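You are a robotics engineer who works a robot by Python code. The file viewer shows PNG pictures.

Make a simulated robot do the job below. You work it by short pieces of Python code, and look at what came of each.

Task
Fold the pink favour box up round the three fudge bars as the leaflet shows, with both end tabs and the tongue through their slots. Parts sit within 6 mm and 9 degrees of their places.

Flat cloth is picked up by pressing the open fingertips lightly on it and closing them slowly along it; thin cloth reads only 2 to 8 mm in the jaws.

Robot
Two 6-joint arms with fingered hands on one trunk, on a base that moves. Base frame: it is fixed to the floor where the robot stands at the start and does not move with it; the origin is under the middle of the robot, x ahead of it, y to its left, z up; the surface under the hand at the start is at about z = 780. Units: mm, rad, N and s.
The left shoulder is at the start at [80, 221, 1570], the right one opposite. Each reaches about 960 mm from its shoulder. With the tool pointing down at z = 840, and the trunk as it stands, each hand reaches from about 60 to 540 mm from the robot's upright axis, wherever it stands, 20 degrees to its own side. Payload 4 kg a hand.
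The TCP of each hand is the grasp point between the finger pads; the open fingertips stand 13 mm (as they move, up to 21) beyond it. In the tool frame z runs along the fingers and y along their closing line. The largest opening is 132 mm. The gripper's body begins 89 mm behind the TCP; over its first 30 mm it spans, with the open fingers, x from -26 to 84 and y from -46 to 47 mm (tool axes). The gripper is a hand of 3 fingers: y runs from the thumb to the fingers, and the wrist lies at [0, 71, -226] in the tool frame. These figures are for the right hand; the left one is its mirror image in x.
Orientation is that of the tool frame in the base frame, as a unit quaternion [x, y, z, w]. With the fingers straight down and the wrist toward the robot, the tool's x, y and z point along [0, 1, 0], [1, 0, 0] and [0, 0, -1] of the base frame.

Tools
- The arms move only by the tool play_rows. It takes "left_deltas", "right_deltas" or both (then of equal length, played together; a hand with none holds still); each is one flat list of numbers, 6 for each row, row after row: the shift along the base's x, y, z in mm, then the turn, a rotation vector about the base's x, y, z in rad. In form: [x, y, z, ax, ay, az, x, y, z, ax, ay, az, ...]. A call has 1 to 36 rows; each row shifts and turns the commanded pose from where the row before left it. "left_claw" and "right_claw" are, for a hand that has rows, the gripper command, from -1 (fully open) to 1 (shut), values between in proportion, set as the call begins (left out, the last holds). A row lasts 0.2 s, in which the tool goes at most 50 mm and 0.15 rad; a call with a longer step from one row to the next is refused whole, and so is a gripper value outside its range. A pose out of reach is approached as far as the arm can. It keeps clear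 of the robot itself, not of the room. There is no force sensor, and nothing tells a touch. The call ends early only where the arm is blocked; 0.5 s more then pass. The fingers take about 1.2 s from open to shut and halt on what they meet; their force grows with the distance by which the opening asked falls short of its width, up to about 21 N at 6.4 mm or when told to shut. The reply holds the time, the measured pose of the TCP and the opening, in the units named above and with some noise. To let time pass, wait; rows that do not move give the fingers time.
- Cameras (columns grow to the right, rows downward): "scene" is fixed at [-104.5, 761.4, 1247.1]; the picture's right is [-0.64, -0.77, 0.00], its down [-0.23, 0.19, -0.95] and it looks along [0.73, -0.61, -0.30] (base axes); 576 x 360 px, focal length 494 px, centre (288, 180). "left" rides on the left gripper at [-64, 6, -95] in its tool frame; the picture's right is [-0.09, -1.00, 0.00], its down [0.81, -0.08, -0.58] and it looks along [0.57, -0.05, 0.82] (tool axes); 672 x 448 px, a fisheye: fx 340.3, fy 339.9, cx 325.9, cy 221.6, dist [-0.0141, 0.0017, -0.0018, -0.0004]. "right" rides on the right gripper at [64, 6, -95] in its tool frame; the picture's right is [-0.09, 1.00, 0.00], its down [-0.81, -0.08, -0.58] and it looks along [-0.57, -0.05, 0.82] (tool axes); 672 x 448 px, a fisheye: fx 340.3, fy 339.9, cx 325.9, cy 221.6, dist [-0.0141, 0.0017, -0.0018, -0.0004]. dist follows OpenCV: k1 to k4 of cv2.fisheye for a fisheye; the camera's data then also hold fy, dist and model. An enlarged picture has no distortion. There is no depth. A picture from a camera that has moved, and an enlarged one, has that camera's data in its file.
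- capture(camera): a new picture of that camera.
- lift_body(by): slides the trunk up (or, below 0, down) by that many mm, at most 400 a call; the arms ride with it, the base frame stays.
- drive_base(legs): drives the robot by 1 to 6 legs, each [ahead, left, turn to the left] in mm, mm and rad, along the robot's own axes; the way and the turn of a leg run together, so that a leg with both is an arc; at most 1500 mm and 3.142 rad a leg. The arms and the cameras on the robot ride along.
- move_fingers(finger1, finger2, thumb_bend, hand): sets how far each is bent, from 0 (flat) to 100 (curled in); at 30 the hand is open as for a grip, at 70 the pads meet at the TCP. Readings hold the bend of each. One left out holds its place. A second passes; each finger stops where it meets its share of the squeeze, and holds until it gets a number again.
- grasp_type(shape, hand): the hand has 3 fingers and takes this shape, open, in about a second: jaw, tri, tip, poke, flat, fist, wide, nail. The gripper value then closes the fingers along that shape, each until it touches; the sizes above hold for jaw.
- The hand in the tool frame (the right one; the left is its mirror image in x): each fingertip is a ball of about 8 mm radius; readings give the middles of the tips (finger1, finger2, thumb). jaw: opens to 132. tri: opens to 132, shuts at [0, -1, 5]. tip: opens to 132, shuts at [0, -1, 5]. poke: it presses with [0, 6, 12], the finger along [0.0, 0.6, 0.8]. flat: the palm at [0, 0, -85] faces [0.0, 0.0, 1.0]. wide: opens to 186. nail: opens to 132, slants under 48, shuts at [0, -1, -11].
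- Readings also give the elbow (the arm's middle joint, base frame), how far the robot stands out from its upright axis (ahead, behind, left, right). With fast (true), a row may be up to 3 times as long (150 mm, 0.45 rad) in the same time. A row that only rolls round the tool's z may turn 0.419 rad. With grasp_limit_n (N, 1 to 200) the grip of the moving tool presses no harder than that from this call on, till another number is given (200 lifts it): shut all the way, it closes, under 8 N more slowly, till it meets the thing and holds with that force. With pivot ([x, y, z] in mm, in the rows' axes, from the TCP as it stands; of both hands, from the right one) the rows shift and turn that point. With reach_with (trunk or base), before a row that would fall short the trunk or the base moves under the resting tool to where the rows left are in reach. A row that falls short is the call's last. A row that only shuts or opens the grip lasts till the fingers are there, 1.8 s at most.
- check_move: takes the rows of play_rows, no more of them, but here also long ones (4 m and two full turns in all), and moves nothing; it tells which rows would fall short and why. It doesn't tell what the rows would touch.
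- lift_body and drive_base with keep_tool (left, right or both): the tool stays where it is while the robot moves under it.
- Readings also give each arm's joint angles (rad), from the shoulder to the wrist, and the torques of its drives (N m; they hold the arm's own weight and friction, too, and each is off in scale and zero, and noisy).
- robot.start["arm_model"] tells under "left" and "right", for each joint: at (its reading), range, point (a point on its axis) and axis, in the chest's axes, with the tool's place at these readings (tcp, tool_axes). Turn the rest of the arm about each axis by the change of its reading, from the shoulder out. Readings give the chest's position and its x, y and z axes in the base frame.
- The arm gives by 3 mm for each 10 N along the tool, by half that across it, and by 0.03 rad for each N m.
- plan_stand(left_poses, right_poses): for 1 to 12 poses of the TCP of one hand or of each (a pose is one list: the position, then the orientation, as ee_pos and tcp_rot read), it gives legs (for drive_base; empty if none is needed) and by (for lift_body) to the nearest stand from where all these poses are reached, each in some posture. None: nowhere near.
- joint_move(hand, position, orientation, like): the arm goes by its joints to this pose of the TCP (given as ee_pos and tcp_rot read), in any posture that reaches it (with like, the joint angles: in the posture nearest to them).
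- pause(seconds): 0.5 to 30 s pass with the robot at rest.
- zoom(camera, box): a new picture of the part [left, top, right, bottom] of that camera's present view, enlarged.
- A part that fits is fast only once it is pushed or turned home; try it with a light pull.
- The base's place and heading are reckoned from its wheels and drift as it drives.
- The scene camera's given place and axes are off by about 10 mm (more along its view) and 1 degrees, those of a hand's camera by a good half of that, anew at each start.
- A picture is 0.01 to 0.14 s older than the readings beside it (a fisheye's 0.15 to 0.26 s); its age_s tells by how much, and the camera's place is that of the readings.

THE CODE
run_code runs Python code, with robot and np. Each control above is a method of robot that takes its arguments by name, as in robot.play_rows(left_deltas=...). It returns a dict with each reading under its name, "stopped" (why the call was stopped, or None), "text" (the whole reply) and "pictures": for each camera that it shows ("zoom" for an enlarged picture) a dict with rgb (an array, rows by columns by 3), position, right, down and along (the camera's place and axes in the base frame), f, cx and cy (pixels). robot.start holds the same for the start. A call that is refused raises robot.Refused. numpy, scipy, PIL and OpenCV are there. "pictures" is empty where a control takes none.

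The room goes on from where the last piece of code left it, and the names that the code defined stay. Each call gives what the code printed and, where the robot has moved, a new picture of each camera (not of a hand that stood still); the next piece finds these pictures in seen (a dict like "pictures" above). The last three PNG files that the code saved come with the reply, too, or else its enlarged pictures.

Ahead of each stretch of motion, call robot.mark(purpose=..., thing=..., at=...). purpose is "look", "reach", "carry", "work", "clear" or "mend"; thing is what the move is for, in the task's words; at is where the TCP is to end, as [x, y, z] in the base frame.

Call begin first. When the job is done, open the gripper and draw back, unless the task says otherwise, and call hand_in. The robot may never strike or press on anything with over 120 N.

Request:
begin()

```text
The code runs in /workdir/runs/start0.
time_s: 0.0
left_ee_pos: [442.3, 593.7, 976.8]
left_tcp_rot: [0.707, 0.707, -0.001, 0.001]
left_finger_gap: 131.8
left_shape: jaw
left_bend: [30.0, 30.0, 30.0]
left_fingertips: [[-13.1, 73.0, 4.5], [11.9, 74.3, 5.1], [-0.5, -75.5, 3.6]]
left_joint angles: [0.714, 0.559, 0.0, 0.922, -0.478, -1.997, -0.798]
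left_joint torques: [0.5, 23.96, 0.14, 9.65, -0.18, -0.27, 0.0]
left_elbow: [253.7, 371.3, 1272.1]
right_ee_pos: [616.9, -287.5, 976.6]
right_tcp_rot: [0.707, 0.707, -0.001, -0.001]
right_finger_gap: 131.8
right_shape: jaw
right_bend: [30.0, 30.0, 30.0]
right_fingertips: [[12.3, 74.3, 5.2], [-12.2, 73.0, 4.6], [-0.2, -74.4, 4.6]]
right_joint angles: [0.112, 0.756, 0.0, 0.576, -0.079, -2.023, -0.12]
right_joint torques: [-0.49, 20.77, 0.67, 6.77, 0.25, -0.67, -0.15]
right_elbow: [361.7, -250.8, 1323.3]
trunk travel left (down, up): [-823.0, 17.0]
robot x, y, heading: [1.5, 0.5, 0.002]
stands out: [746.0, 290.0, 650.0, 331.0]
chest position: [5.9, 0.4, 1570.5]
chest axes: [[1.0, 0.0, -0.0032], [0.0, 1.0, -0.0008], [0.0032, 0.0008, 1.0]]
at 0 s; pictures: scene, right, left
```

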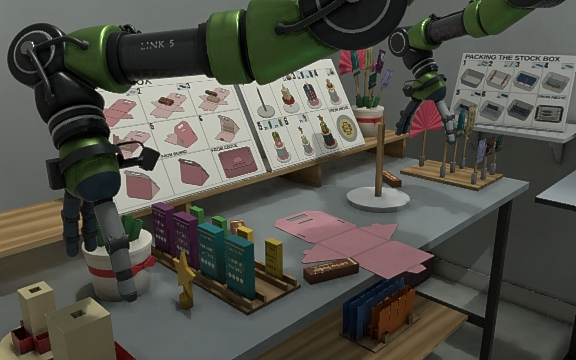

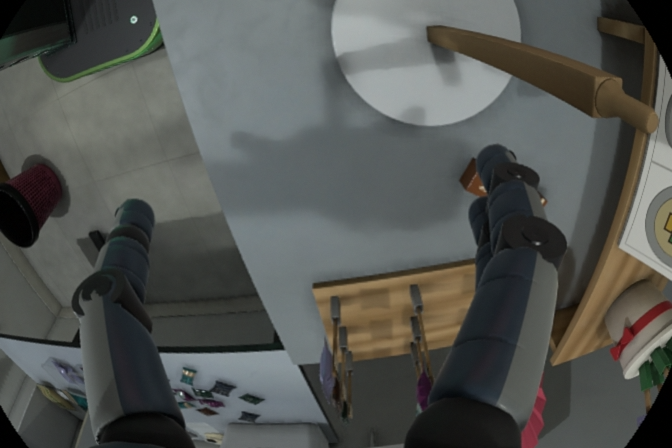

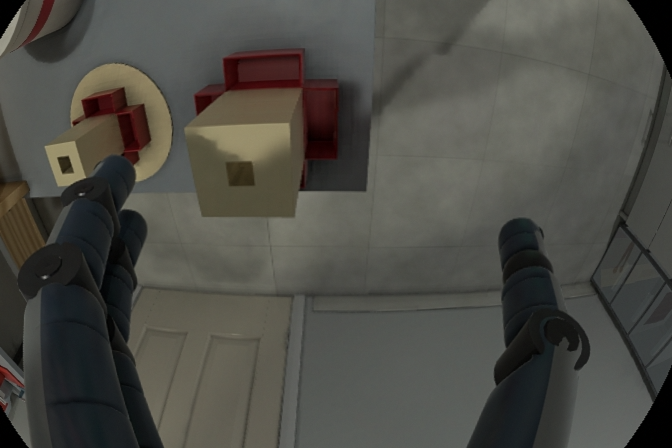

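```python
from PIL import Image
import numpy as np
def save(p,name): Image.fromarray(p['rgb'] if isinstance(p,dict) else p).save(name)
r=robot.zoom(camera='scene',box=[90,60,280,220]); save(r['pictures']['zoom'],'a.png')
print({k:v for k,v in r['pictures']['zoom'].items() if k!='rgb'}, r['pictures']['zoom']['rgb'].shape)
r=robot.zoom(camera='scene',box=[260,190,450,300]); save(r['pictures']['zoom'],'b.png')
r=robot.zoom(camera='scene',box=[330,130,460,220]); save(r['pictures']['zoom'],'c.png')
print(robot.start.keys()); print(robot.start['arm_model'])
```

```text
{'position': array([-104.5,  761.4, 1247.1]), 'right': array([-0.6417, -0.7669,  0.    ]), 'down': array([-0.2277,  0.1905, -0.9549]), 'along': array([ 0.7323, -0.6128, -0.2969]), 'f': 1112.7, 'cx': 519.8, 'cy': 270.0, 'age_s': 0.04} (360, 576, 3)
dict_keys(['stopped', 'text', 'time_s', 'left_ee_pos', 'left_tcp_rot', 'left_finger_gap', 'left_shape', 'left_bend', 'left_fingertips', 'left_joint angles', 'left_joint torques', 'left_elbow', 'right_ee_pos', 'right_tcp_rot', 'right_finger_gap', 'right_shape', 'right_bend', 'right_fingertips', 'right_joint angles', 'right_joint torques', 'right_elbow', 'trunk travel left (down, up)', 'robot x, y, heading', 'stands out', 'chest position', 'chest axes', 'pictures', 'arm_model'])
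{'left': {'at': [0.71384, 0.5592, 0.0, 0.92171, -0.47909, -1.99753, -0.79831], 'range': [[-1.8675, 1.8675], [-1.15192, 2.16421], [0.0, 0.0], [0.03491, 2.56563], [-2.86234, 2.86234], [-2.00713, 2.00713], [-3.00197, 3.00197]], 'point': [[74.7, 219.5, 104.2], [75.0, 219.6, 0.6], [120.4, 258.7, -94.6], [250.6, 371.1, -296.5], [330.6, 440.3, -343.8], [505.7, 592.0, -364.0], [461.0, 592.0, -417.9]], 'axis': [[-0.0032, -0.0008, 1.0], [0.6547, -0.7558, 0.0015], [0.0, 0.0, 0.0], [0.6547, -0.7558, 0.0015], [-0.7531, -0.6522, 0.0869], [0.5512, -0.6975, -0.4579], [0.6387, -0.0004, 0.7695]], 'slides': [False, False, False, False, False, False, False], 'tcp': [436.3, 592.1, -590.0], 'tool_axes': [[-0.0002, 1.0, 0.0007], [1.0, 0.0002, 0.0054], [0.0054, 0.0007, -1.0]]}, 'right': {'at': [0.11118, 0.75503, 0.0, 0.57526, -0.07906, -2.02231, -0.1199], 'range': [[-1.8675, 1.8675], [-1.15192, 2.16421], [0.0, 0.0], [0.03491, 2.56563], [-2.86234, 2.86234], [-2.00713, 2.00713], [-3.00197, 3.00197]], 'point': [[74.7, -222.2, 103.8], [75.0, -222.1, 0.2], [151.9, -230.6, -81.5], [358.7, -253.5, -246.0], [455.5, -264.2, -308.6], [680.2, -289.2, -363.3], [635.4, -289.1, -417.2]], 'axis': [[0.0032, 0.0008, -1.0], [-0.1109, -0.9938, -0.0012], [0.0, 0.0, 0.0], [-0.1109, -0.9938, -0.0012], [0.966, -0.1075, -0.2352], [-0.0921, -0.9929, 0.0756], [-0.6389, 0.0007, -0.7693]], 'slides': [False, False, False, False, False, False, False], 'tcp': [610.6, -289.0, -589.3], 'tool_axes': [[0.0, 1.0, 0.0009], [1.0, 0.0, 0.005], [0.005, 0.0009, -1.0]]}}
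at 0 s; pictures: a.png, b.png, c.png
```

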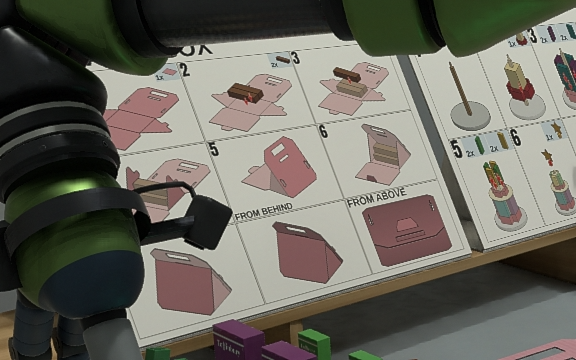

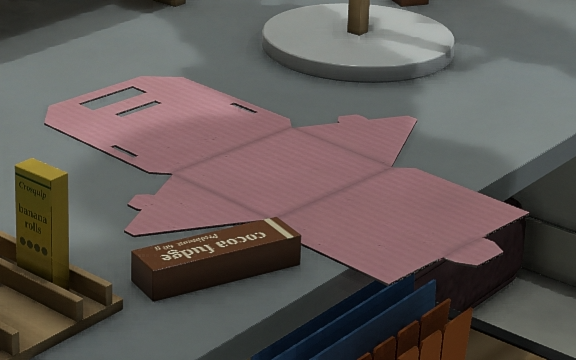

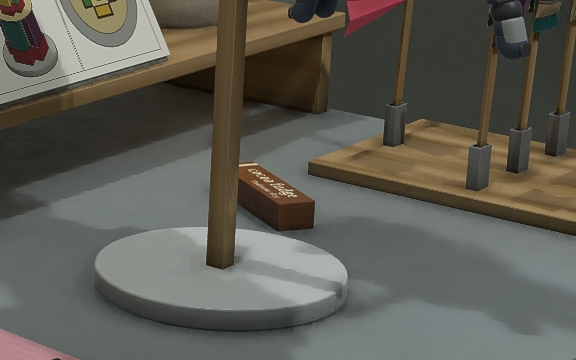

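```python
def Z(box,name,cam='scene',up=1):
    r=robot.zoom(camera=cam,box=box); p=r['pictures']['zoom']
    im=Image.fromarray(p['rgb'])
    if up!=1: im=im.resize((int(im.width*up),int(im.height*up)),Image.LANCZOS)
    im.save(name); return p
Z([100,72,196,132],'a.png',up=2)
Z([155,72,251,132],'b.png',up=2)
Z([160,105,256,165],'c.png',up=2)
```

```text
at 0 s; pictures: a.png, b.png, c.png
```

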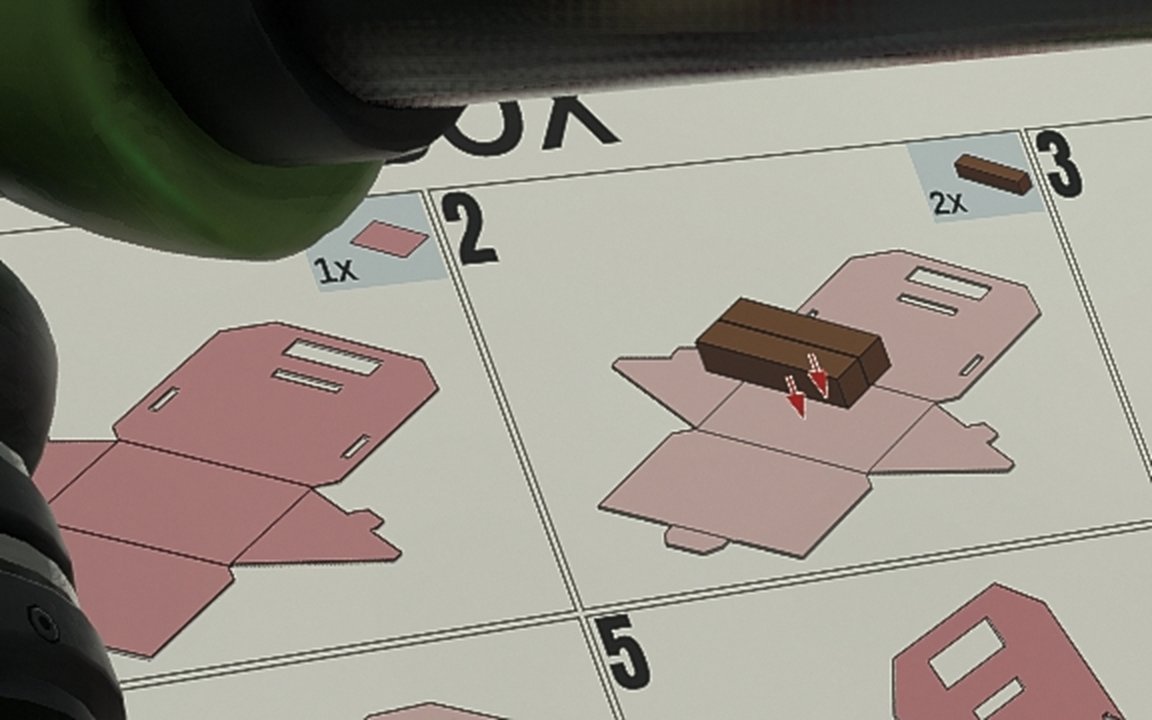

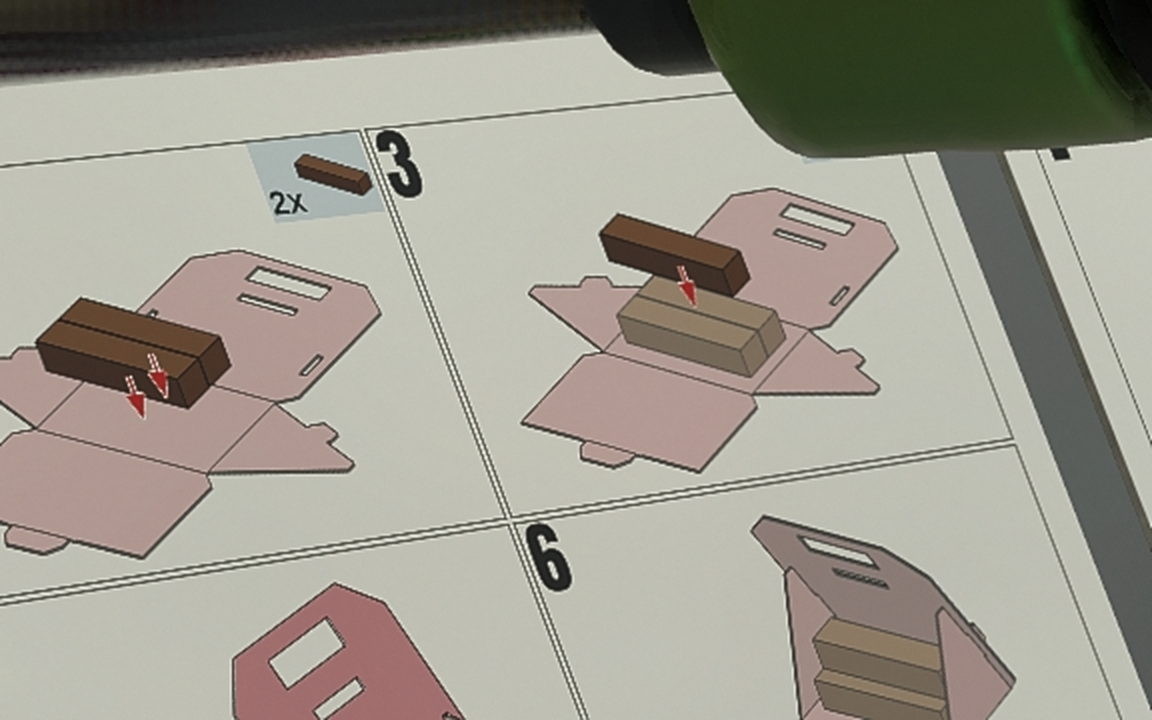

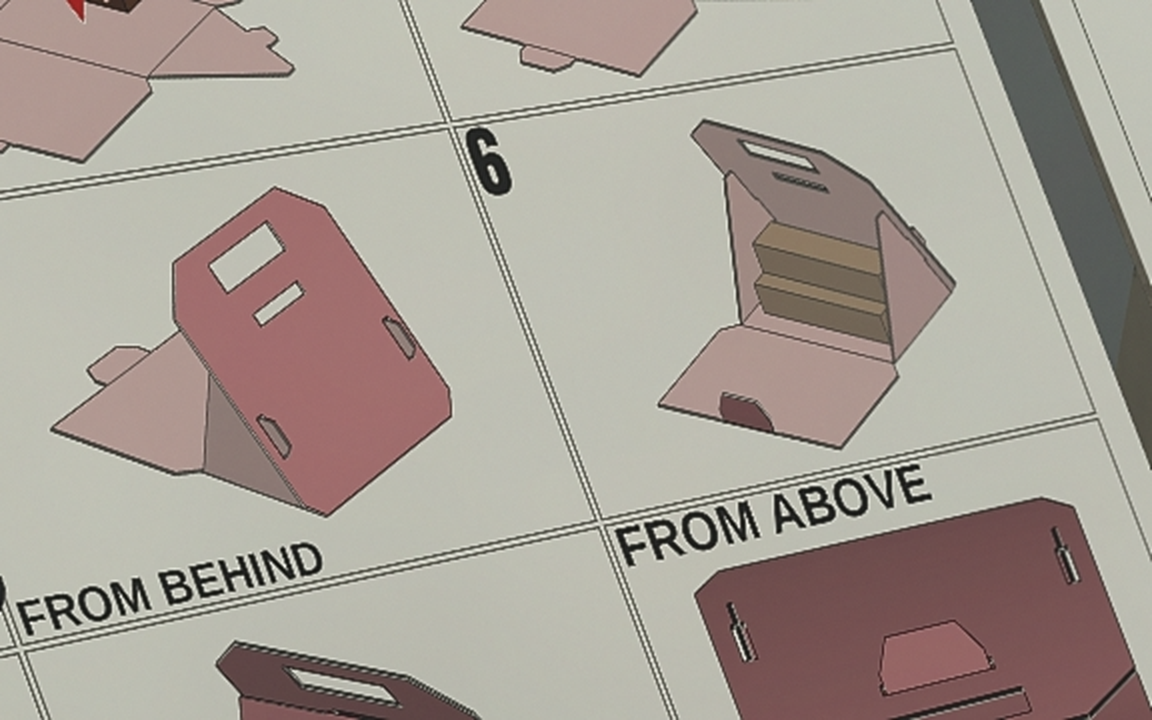

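```python
Z([95,112,191,172],'a.png',up=2)
Z([110,155,206,215],'b.png',up=2)
Z([175,138,271,198],'c.png',up=2)
```

```text
at 0 s; pictures: a.png, b.png, c.png
```

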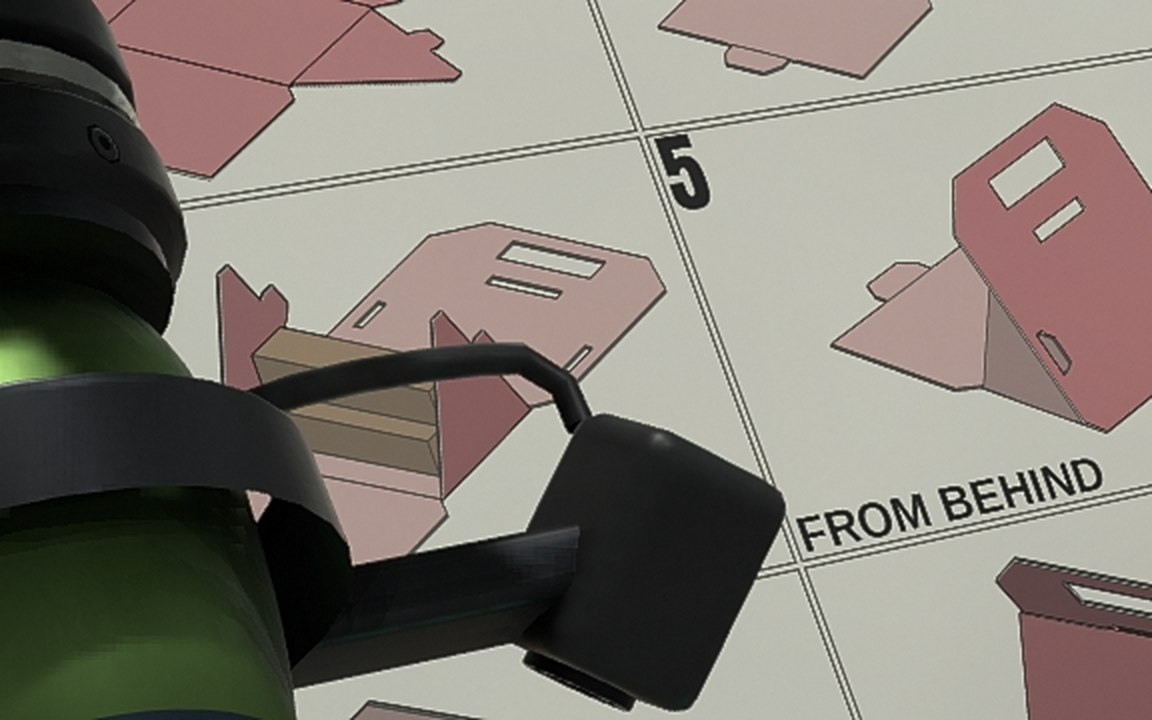

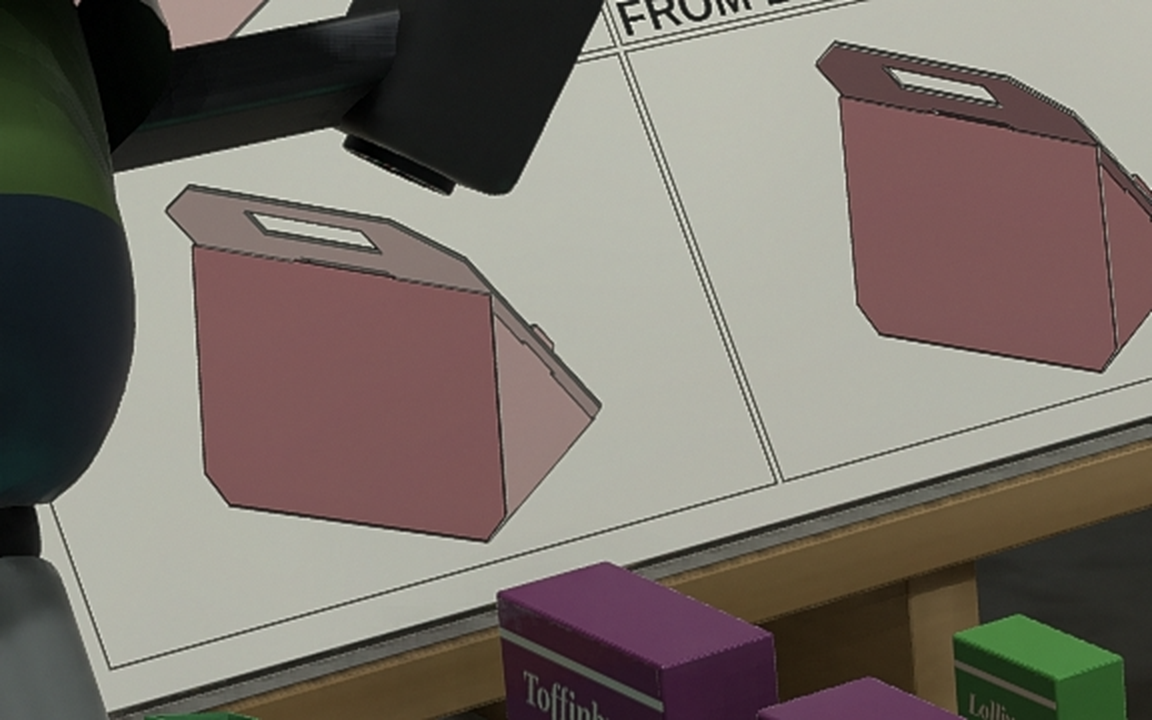

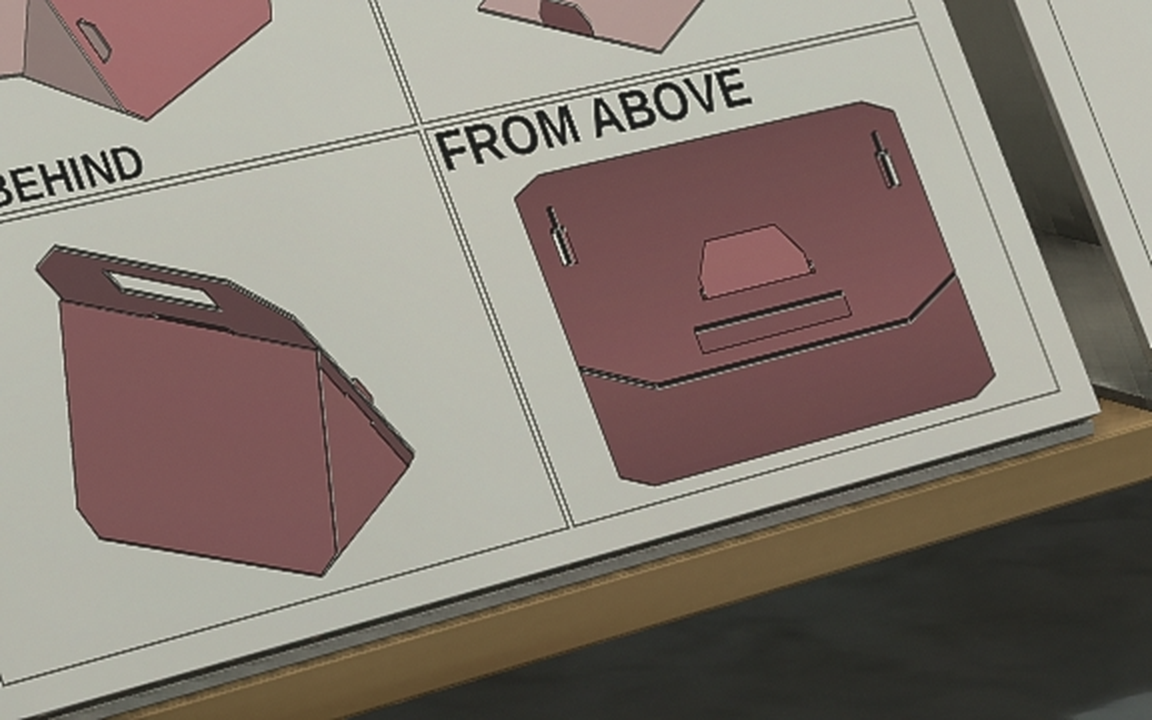

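```python
Z([130,180,320,300],'a.png',up=2)
Z([290,230,480,350],'b.png',up=2)
Z([0,200,256,360],'c.png',up=2)
```

```text
at 0 s; pictures: a.png, b.png, c.png
```

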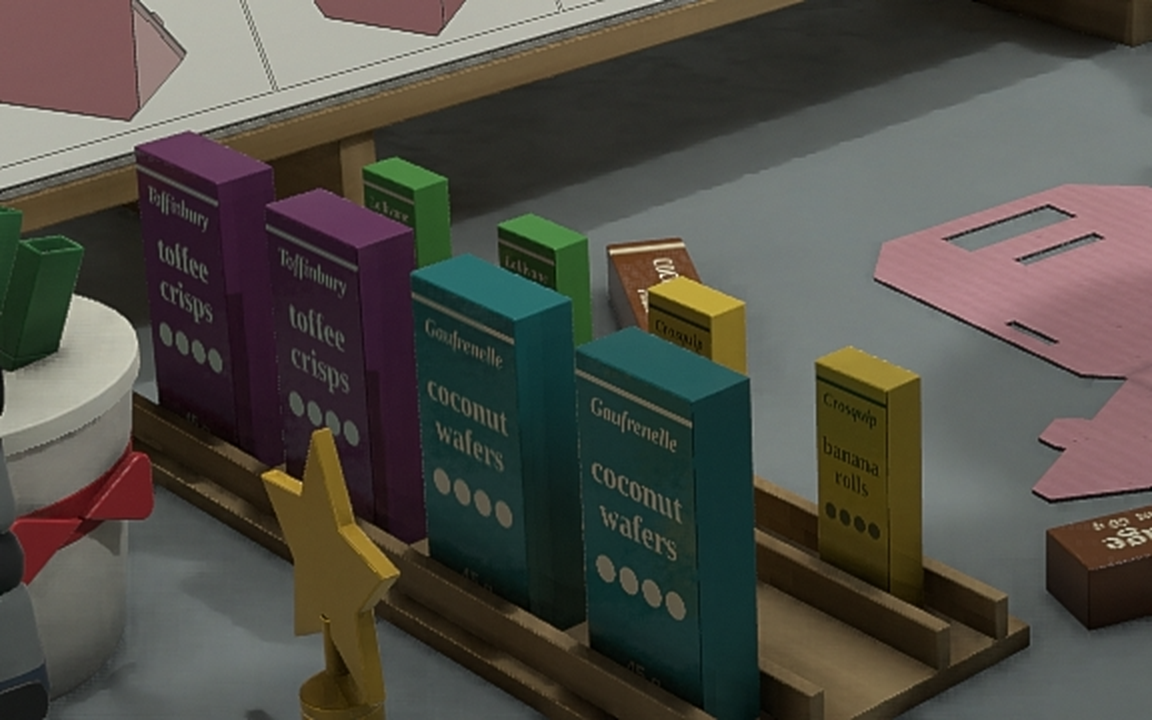

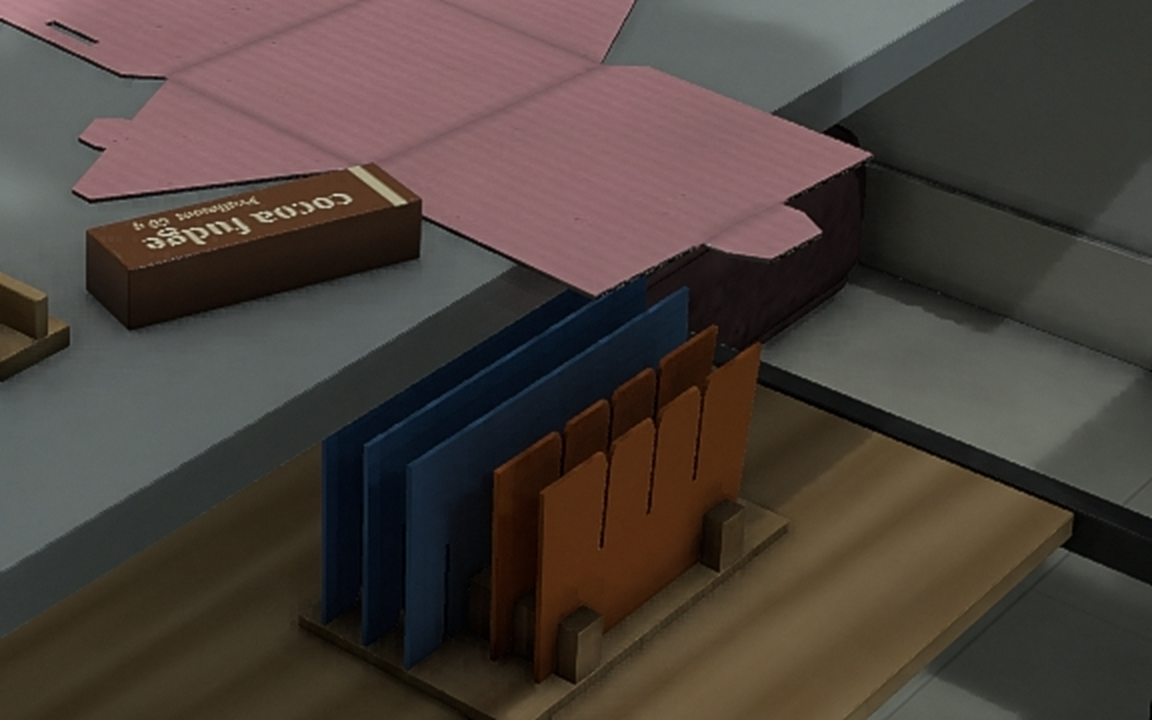

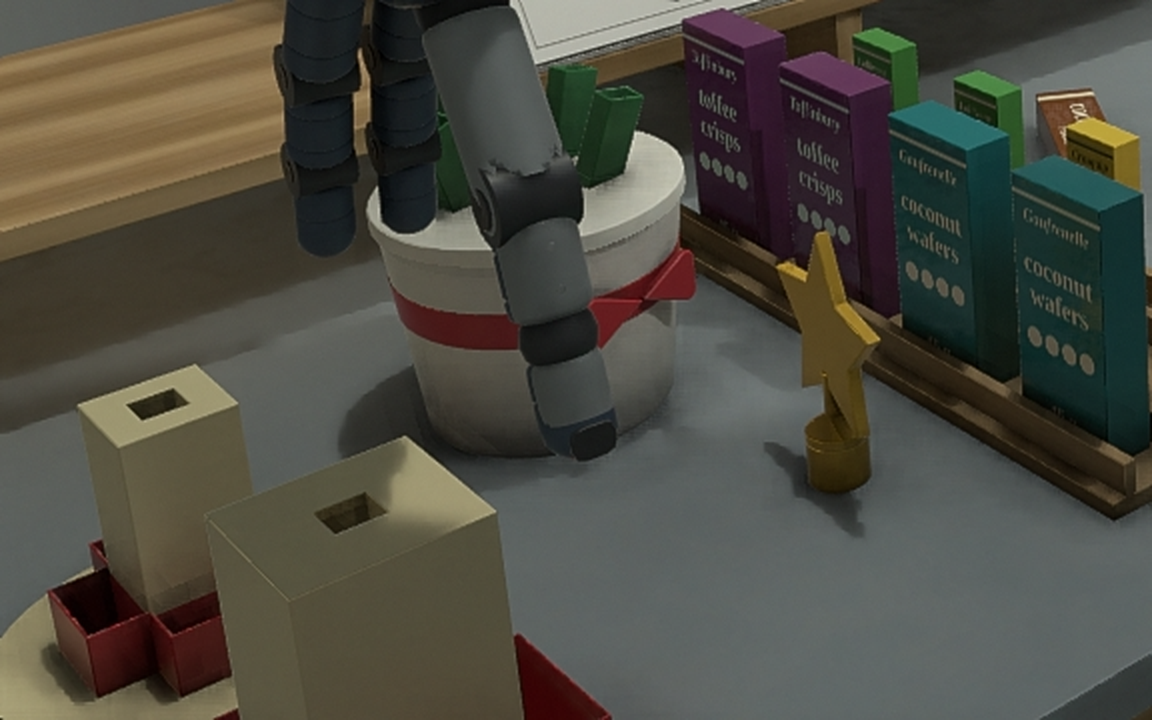

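```python
Z([330,100,576,254],'a.png',up=2)
Z([420,110,600,230],'b.png',cam='right',up=1.5)
Z([260,130,420,230],'c.png',up=2)
```

```text
at 0 s; pictures: a.png, b.png, c.png
```

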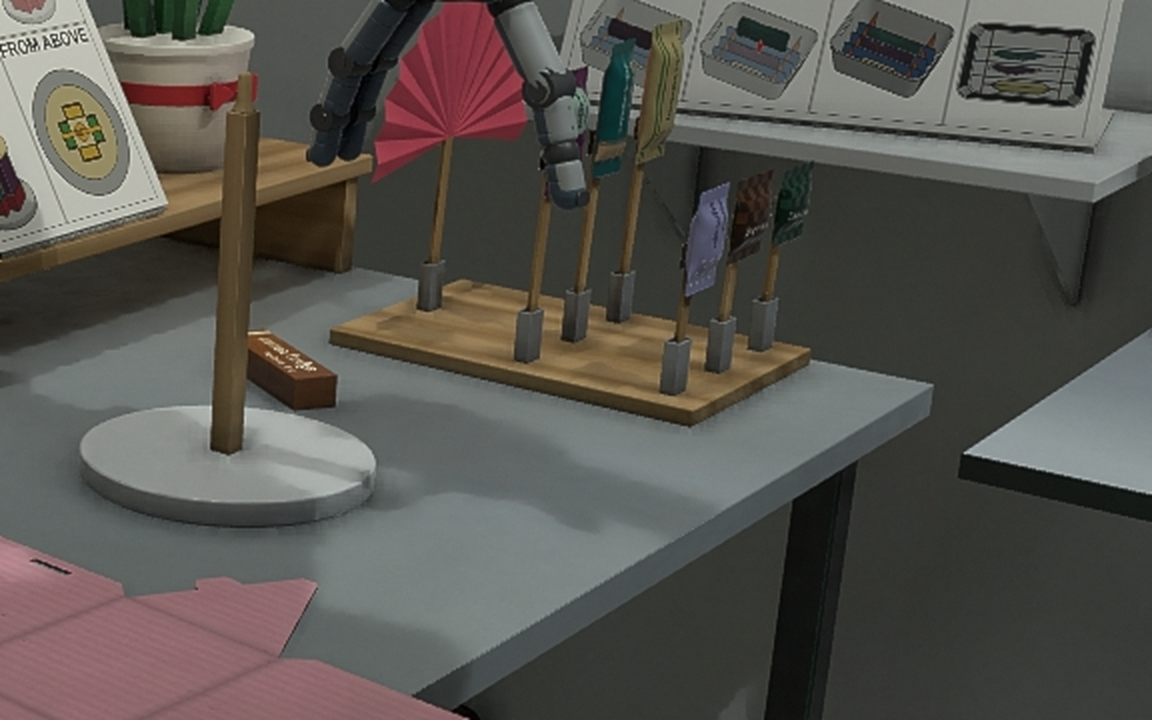

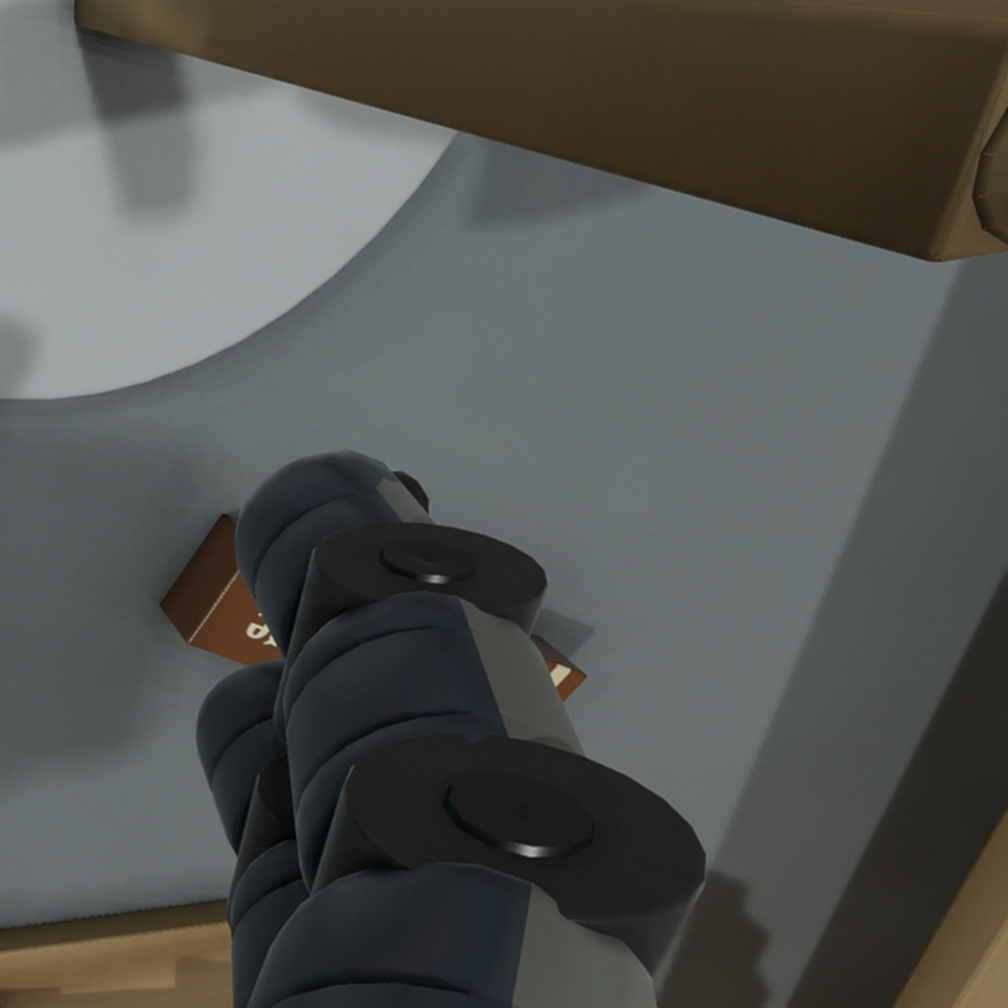

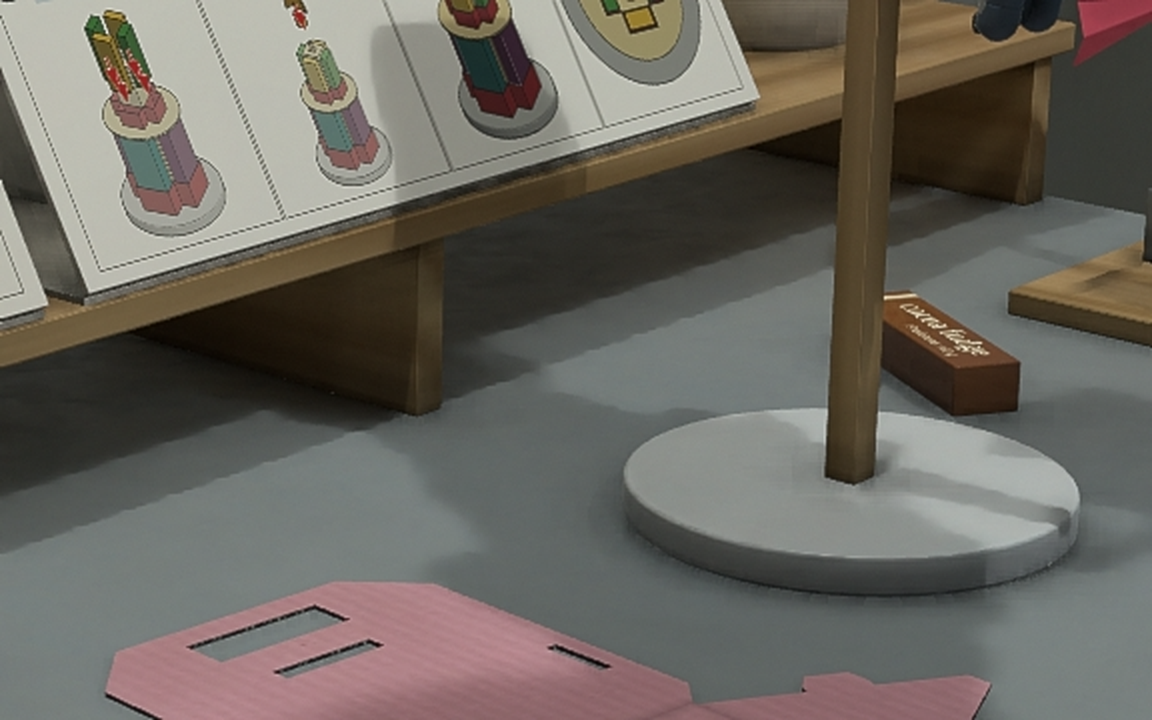

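```python
import cv2
from scipy.spatial.transform import Rotation as Rot
np.set_printoptions(precision=1,suppress=True,linewidth=150)
def ray(p,u,v):
    if 'dist' in p and p.get('dist') is not None:
        K=np.array([[p['f'],0,p['cx']],[0,p.get('fy',p['f']),p['cy']],[0,0,1.]])
        x,y=cv2.fisheye.undistortPoints(np.array([[[u,v]]],float),K,np.array(p['dist'],float))[0,0]
    else:
        x=(u-p['cx'])/p['f']; y=(v-p['cy'])/p.get('fy',p['f'])
    d=x*np.array(p['right'])+y*np.array(p['down'])+np.array(p['along'])
    return np.array(p['position'],float),d/np.linalg.norm(d)
def hit(p,u,v,z=780):
    o,d=ray(p,u,v); return o+d*(z-o[2])/d[2]
def proj(p,P):
    P=np.atleast_2d(np.array(P,float))-np.array(p['position'])
    c=np.stack([P@np.array(p['right']),P@np.array(p['down']),P@np.array(p['along'])],1)
    if 'dist' in p and p.get('dist') is not None:
        r=np.hypot(c[:,0],c[:,1])+1e-9; th=np.arctan2(r,c[:,2]); k=p['dist']
        td=th*(1+k[0]*th**2+k[1]*th**4+k[2]*th**6+k[3]*th**8)
        return np.stack([p['f']*td*c[:,0]/r+p['cx'],p.get('fy',p['f'])*td*c[:,1]/r+p['cy']],1)
    return np.stack([p['f']*c[:,0]/c[:,2]+p['cx'],p.get('fy',p['f'])*c[:,1]/c[:,2]+p['cy']],1)
def ortho(p,x0,x1,y0,y1,z=780,s=3,grid=50,name=None):
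    # top view: up = +x, left = +y
    xs=np.arange(x1,x0,-1/s); ys=np.arange(y1,y0,-1/s)
    X,Y=np.meshgrid(xs,ys,indexing='ij')
    uv=proj(p,np.stack([X.ravel(),Y.ravel(),np.full(X.size,z)],1)).astype(np.float32)
    im=cv2.remap(p['rgb'],uv[:,0].reshape(X.shape),uv[:,1].reshape(X.shape),cv2.INTER_CUBIC)
    if grid:
        ov=im.copy()
        for x in range(int(np.ceil(x0/grid))*grid,int(x1)+1,grid):
            r=int(round((x1-x)*s)); cv2.line(ov,(0,r),(im.shape[1],r),(255,255,0),1)
        for y in range(int(np.ceil(y0/grid))*grid,int(y1)+1,grid):
            c=int(round((y1-y)*s)); cv2.line(ov,(c,0),(c,im.shape[0]),(255,255,0),1)
        im=cv2.addWeighted(im,0.7,ov,0.3,0)
        for x in range(int(np.ceil(x0/grid))*grid,int(x1)+1,grid):
            r=int(round((x1-x)*s)); cv2.putText(im,str(x),(2,r-2),0,0.45,(255,255,0),1)
        for y in range(int(np.ceil(y0/grid))*grid,int(y1)+1,grid):
            c=int(round((y1-y)*s)); cv2.putText(im,str(y),(c+2,12),0,0.45,(255,255,0),1)
    if name: save(im,name)
    return im
S0=robot.start['pictures']['scene']; R0=robot.start['pictures']['right']; L0=robot.start['pictures']['left']
print({k:v for k,v in R0.items() if k!='rgb'})
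ortho(S0,250,950,-550,750,s=1.1,name='a.png')
pz=robot.zoom(camera='scene',box=[265,190,441,300])['pictures']['zoom']; SB0=pz
ortho(pz,280,720,-100,300,z=782,s=2.5,name='b.png')
ortho(R0,300,950,-600,0,s=1.5,name='c.png');
```

```text
{'position': array([ 622.1, -222.8, 1071. ]), 'right': array([ 1. , -0.1, -0. ]), 'down': array([-0.1, -0.8,  0.6]), 'along': array([-0.1, -0.6, -0.8]), 'f': 340.3, 'cx': 325.9, 'cy': 221.6, 'fy': 339.9, 'dist': array([-0.,  0., -0., -0.]), 'model': 'fisheye', 'age_s': 0.173}
at 0 s; pictures: a.png, b.png, c.png
```

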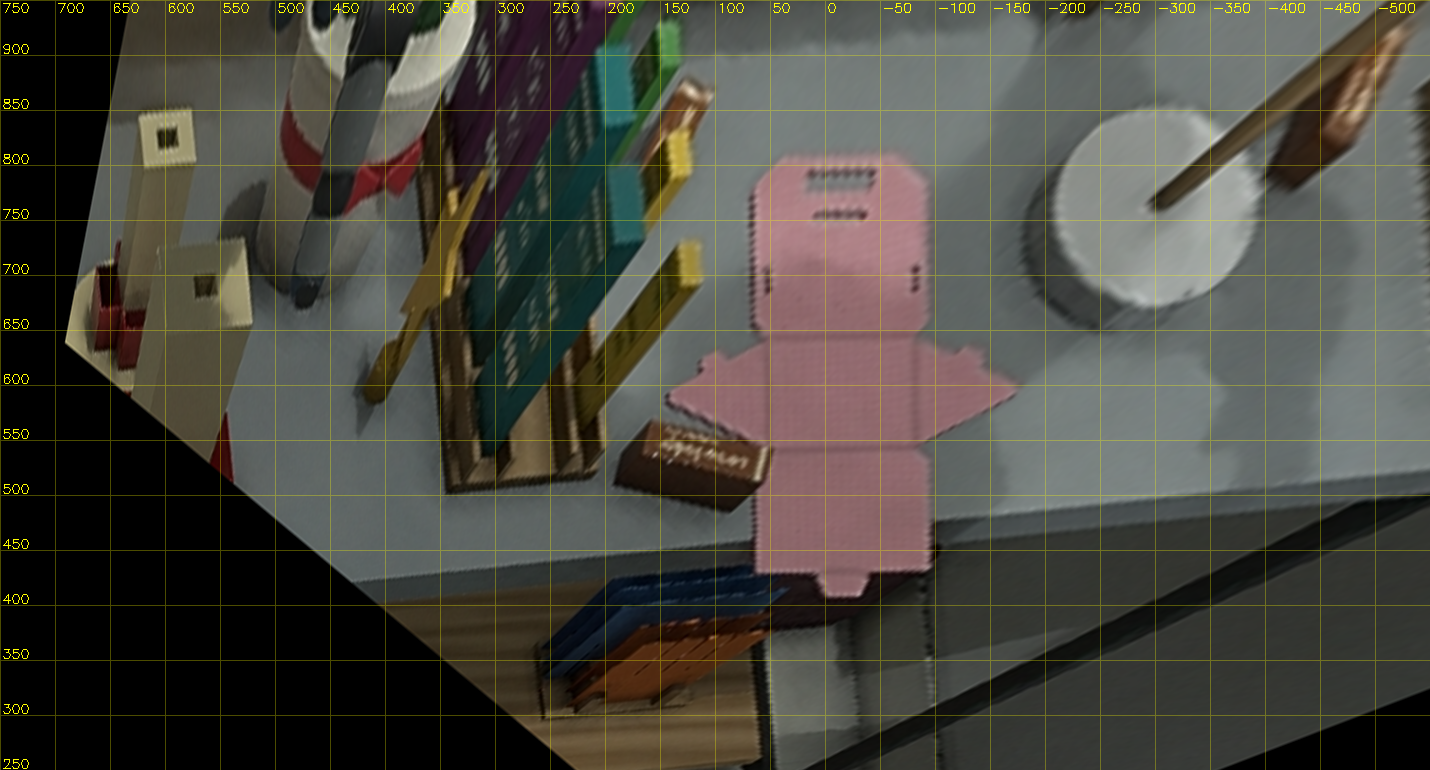

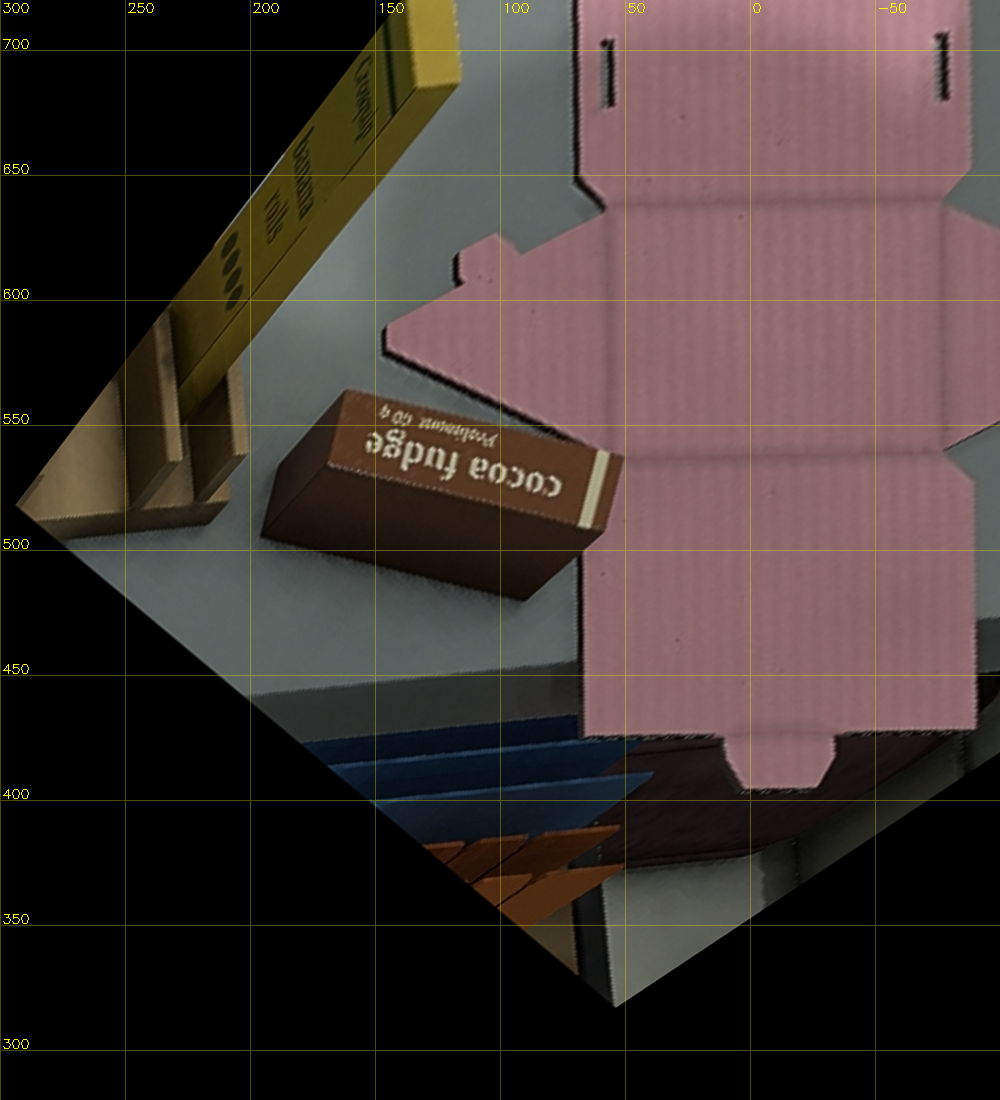

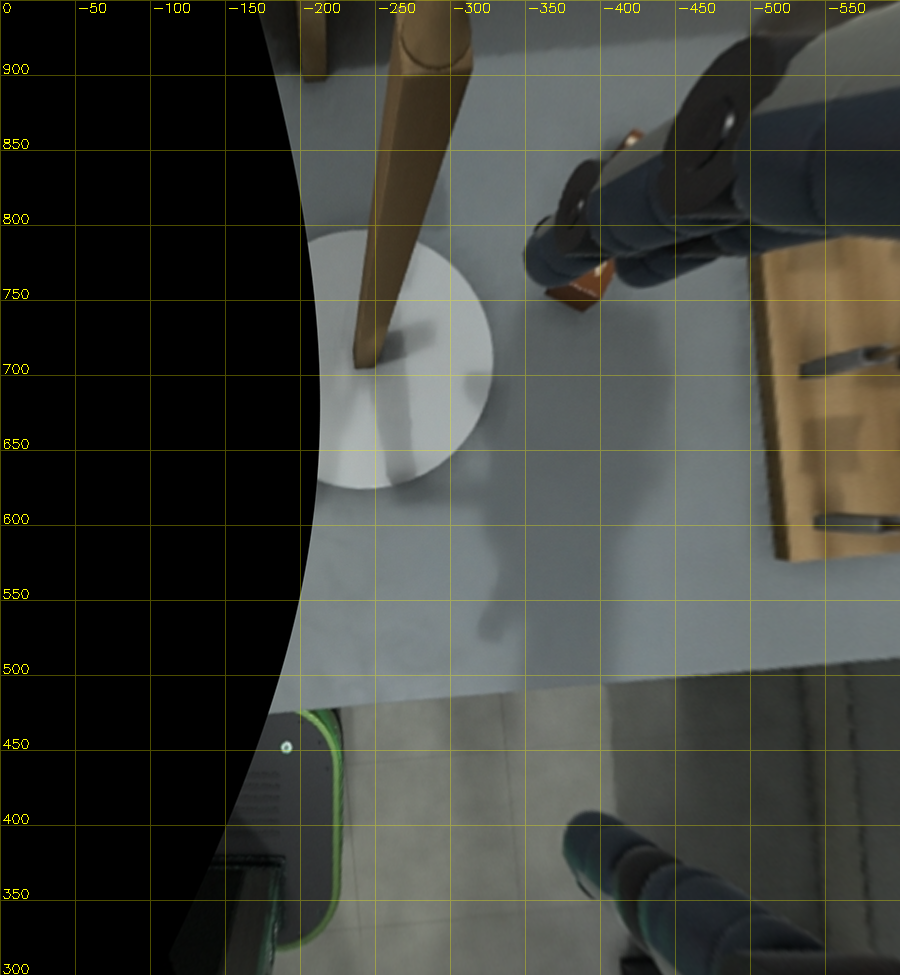

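```python
from scipy.optimize import least_squares
AM=robot.start['arm_model']
def fk(hand,q,full=False):
    m=AM[hand]; R=np.eye(3); t=np.zeros(3); pts=[]
    for i in range(7):
        p=np.array(m['point'][i]); a=np.array(m['axis'][i])
        pts.append(R@p+t)
        if np.linalg.norm(a)<0.5: continue
        Ri=Rot.from_rotvec(a/np.linalg.norm(a)*(q[i]-m['at'][i])).as_matrix()
        t=R@(p-Ri@p)+t; R=R@Ri
    P=R@np.array(m['tcp'])+t; T=R@np.array(m['tool_axes']).T
    return (P,T,pts) if full else (P,T)
def Rdown(psi,tilt=None):
    R=Rot.from_euler('z',psi,degrees=True).as_matrix()@np.array([[0,1,0],[1,0,0],[0,0,-1.]])
    if tilt is not None: R=Rot.from_rotvec(np.radians(tilt)).as_matrix()@R
    return R
IDX=[0,1,3,4,5,6]
def ik(hand,P,R,chest,q0=None,lim=True,Rc=np.eye(3)):
    m=AM[hand]; rg=np.array(m['range'])[IDX]
    Pl=Rc.T@(np.array(P,float)-chest); Rl=Rc.T@R
    def f(x):
        q=np.zeros(7); q[IDX]=x; p,T=fk(hand,q)
        return np.r_[p-Pl,200*Rot.from_matrix(T@Rl.T).as_rotvec()]
    x0=np.array(m['at'] if q0 is None else q0)[IDX]
    if lim:
        x0=np.clip(x0,rg[:,0]+1e-3,rg[:,1]-1e-3); s=least_squares(f,x0,bounds=(rg[:,0],rg[:,1]),max_nfev=60)
    else: s=least_squares(f,x0,max_nfev=60)
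    q=np.zeros(7); q[IDX]=s.x
    return q,np.linalg.norm(s.fun)
def ik_an(hand,P,R,chest,Rc=np.eye(3)):
    # main branch (J6<0), best over J7 seeds
    best=None
    for j7 in (0,-2.2,2.2):
        q,e=ik(hand,P,R,chest,[0,0.6,0,1.0,0,-1.2,j7],Rc=Rc)
        if best is None or e<best[1]-0.5: best=(q,e)
        if e<0.5: break
    return best
np.set_printoptions(precision=2,suppress=True,linewidth=160)
tests={'A pick':('left',[500,145,793],Rdown(-14)),'A place':('left',[595,0,796],Rdown(0)),'A place180':('left',[595,0,796],Rdown(180)),
'C pick':('right',[795,-400,793],Rdown(160)),'C place':('right',[565,0,796],Rdown(90)),'C place-90':('right',[565,0,796],Rdown(-90)),
'B pick55':('left',[780,180,793],Rdown(55)),'B pick145':('left',[780,180,793],Rdown(145)),'B place0':('left',[580,0,820],Rdown(0)),'B place90':('left',[580,0,820],Rdown(90)),
'Rflap':('right',[580,-150,785],Rdown(-90)),'Lflap':('right',[580,130,785],Rdown(-90)),'back180':('right',[780,0,785],Rdown(180)),'back0':('right',[780,0,785],Rdown(0))}
for bx,dz in [(100,-100),(100,-250),(150,-100),(150,-200),(150,-300)]:
    print('base',bx,'trunk',dz)
    for k,(h,P,R) in tests.items():
        q,e=ik_an(h,P,R,np.array([6+bx,0,1570+dz])); print('  ',k,round(e,1),q[IDX])
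```

```text
base 100 trunk -100
   A pick 28.6 [-0.23  0.01  1.41 -0.01 -2.01 -0.01]
   A place 0.0 [-0.43  0.52  0.74  0.29 -1.9   0.43]
   A place180 0.0 [-0.57  0.09  1.36 -0.46 -0.89 -2.38]
   C pick 4.3 [ 0.28  0.79  0.21 -0.16 -0.3  -2.93]
   C place 0.0 [-0.65  0.32  1.05 -0.55 -1.8  -0.93]
   C place-90 0.0 [-0.38  0.1   1.34  0.69 -1.24  1.78]
   B pick55 43.3 [ 0.02  0.83  0.21  0.55 -1.37  0.73]
   B pick145 0.0 [ 0.    0.57  0.63  0.61 -0.7   2.16]
   B place0 3.1 [-0.44  0.42  0.95  0.31 -2.01  0.48]
   B place90 0.0 [-0.36  0.13  1.38  0.68 -1.3   1.81]
   Rflap 0.0 [-0.    0.07  1.34  0.7  -1.45  1.48]
   Lflap 0.0 [-0.62  0.35  0.96  0.68 -0.99  1.9 ]
   back180 11.2 [-0.4   0.78  0.21 -0.69 -0.39 -2.18]
   back0 83.1 [-0.32  0.85  0.21  0.21 -1.45  0.26]
base 100 trunk -250
   A pick 104.0 [-0.23 -0.27  2.04 -0.01 -2.01 -0.02]
   A place 83.5 [-0.45  0.24  1.49  0.37 -2.01  0.65]
   A place180 0.0 [-0.57  0.09  1.8  -0.37 -1.29 -2.58]
   C pick 7.1 [ 0.26  0.53  1.15 -0.1  -0.99 -3.  ]
   C place 37.6 [-0.64  0.2   1.61 -0.65 -2.01 -1.23]
   C place-90 0.0 [-0.38  0.1   1.79  0.64 -1.59  2.06]
   B pick55 0.0 [ 0.03  0.84  0.6   0.57 -1.86  0.98]
   B pick145 0.0 [ 0.    0.45  1.29  0.41 -1.17  2.48]
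   B place0 96.7 [-0.47  0.16  1.66  0.4  -2.01  0.71]
   B place90 0.0 [-0.36  0.15  1.8   0.65 -1.64  2.08]
   Rflap 0.0 [-0.    0.06  1.8   0.72 -1.79  1.76]
   Lflap 0.0 [-0.61  0.29  1.49  0.57 -1.38  2.19]
   back180 0.0 [-0.4   0.55  1.1  -0.3  -1.01 -2.67]
   back0 32.3 [-0.32  1.05  0.21  0.21 -1.8   0.31]
base 150 trunk -100
   A pick 29.6 [-0.27 -0.14  1.57  0.02 -2.01  0.03]
   A place 0.0 [-0.47  0.34  1.02  0.33 -1.99  0.5 ]
   A place180 0.0 [-0.65 -0.02  1.49 -0.5  -0.94 -2.31]
   C pick 4.5 [ 0.29  0.47  0.8  -0.11 -0.58 -3.  ]
   C place 0.0 [-0.72  0.2   1.22 -0.53 -1.88 -0.89]
   C place-90 0.0 [-0.43 -0.02  1.49  0.67 -1.22  1.84]
   B pick55 15.2 [ 0.03  0.81  0.21  0.54 -1.44  0.74]
   B pick145 0.0 [ 0.    0.35  0.99  0.53 -0.82  2.27]
   B place0 15.7 [-0.49  0.25  1.19  0.35 -2.01  0.57]
   B place90 0.0 [-0.41  0.    1.53  0.66 -1.29  1.87]
   Rflap 0.0 [-0.   -0.06  1.5   0.7  -1.47  1.49]
   Lflap 0.0 [-0.68  0.22  1.16  0.64 -1.    2.  ]
   back180 0.0 [-0.44  0.52  0.7  -0.48 -0.63 -2.4 ]
   back0 55.9 [-0.35  0.83  0.21  0.22 -1.51  0.28]
base 150 trunk -200
   A pick 78.1 [-0.27 -0.33  1.98  0.02 -2.01  0.04]
   A place 60.5 [-0.49  0.16  1.5   0.38 -2.01  0.66]
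   A place180 0.0 [-0.65 -0.04  1.8  -0.42 -1.2  -2.46]
   C pick 10.2 [ 0.28  0.39  1.24 -0.11 -0.93 -3.  ]
   C place 27.1 [-0.7   0.11  1.6  -0.59 -2.01 -1.09]
   C place-90 0.0 [-0.43 -0.04  1.8   0.63 -1.46  2.02]
   B pick55 0.0 [ 0.03  0.63  0.83  0.57 -1.88  0.99]
   B pick145 0.0 [ 0.    0.3   1.37  0.43 -1.1   2.45]
   B place0 73.2 [-0.51  0.07  1.66  0.4  -2.01  0.72]
   B place90 0.0 [-0.41  0.    1.82  0.63 -1.52  2.04]
   Rflap 0.0 [-0.   -0.09  1.82  0.7  -1.69  1.68]
   Lflap 0.0 [-0.68  0.18  1.51  0.56 -1.25  2.19]
   back180 0.0 [-0.43  0.41  1.18 -0.33 -0.97 -2.6 ]
   back0 19.2 [-0.34  0.96  0.21  0.22 -1.77  0.32]
base 150 trunk -300
   A pick 119.2 [-0.27 -0.47  2.31  0.02 -2.01  0.04]
   A place 108.8 [-0.5   0.03  1.88  0.43 -2.01  0.79]
   A place180 0.0 [-0.64  0.02  2.03 -0.4  -1.47 -2.58]
   C pick 15.0 [ 0.28  0.41  1.49 -0.1  -1.21 -3.  ]
   C place 71.4 [-0.69  0.03  1.93 -0.66 -2.01 -1.27]
   C place-90 0.0 [-0.43  0.02  2.03  0.63 -1.69  2.19]
   B pick55 30.8 [ 0.02  0.59  1.16  0.65 -2.01  1.21]
   B pick145 0.0 [ 0.    0.33  1.61  0.39 -1.36  2.56]
   B place0 118.6 [-0.52 -0.02  2.    0.46 -2.01  0.84]
   B place90 0.0 [-0.4   0.08  2.04  0.65 -1.75  2.22]
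   Rflap 0.0 [-0.   -0.04  2.06  0.75 -1.91  1.88]
   Lflap 0.0 [-0.68  0.22  1.75  0.53 -1.5   2.34]
   back180 0.0 [-0.43  0.42  1.45 -0.29 -1.24 -2.7 ]
   back0 8.6 [-0.34  1.08  0.23  0.24 -2.01  0.37]
at 0 s; pictures: none, as the robot has not moved
```

```python
pA=Z([292,240,372,290],'a.png',up=2)
pC=Z([362,160,422,197.5],'b.png',up=2)
pB=Z([205,200,285,250],'c.png',up=2)
print(pA['f'],pC['f'],pB['f'])
```

```text
3560.7 4747.6 3560.7
at 0 s; pictures: a.png, b.png, c.png
```

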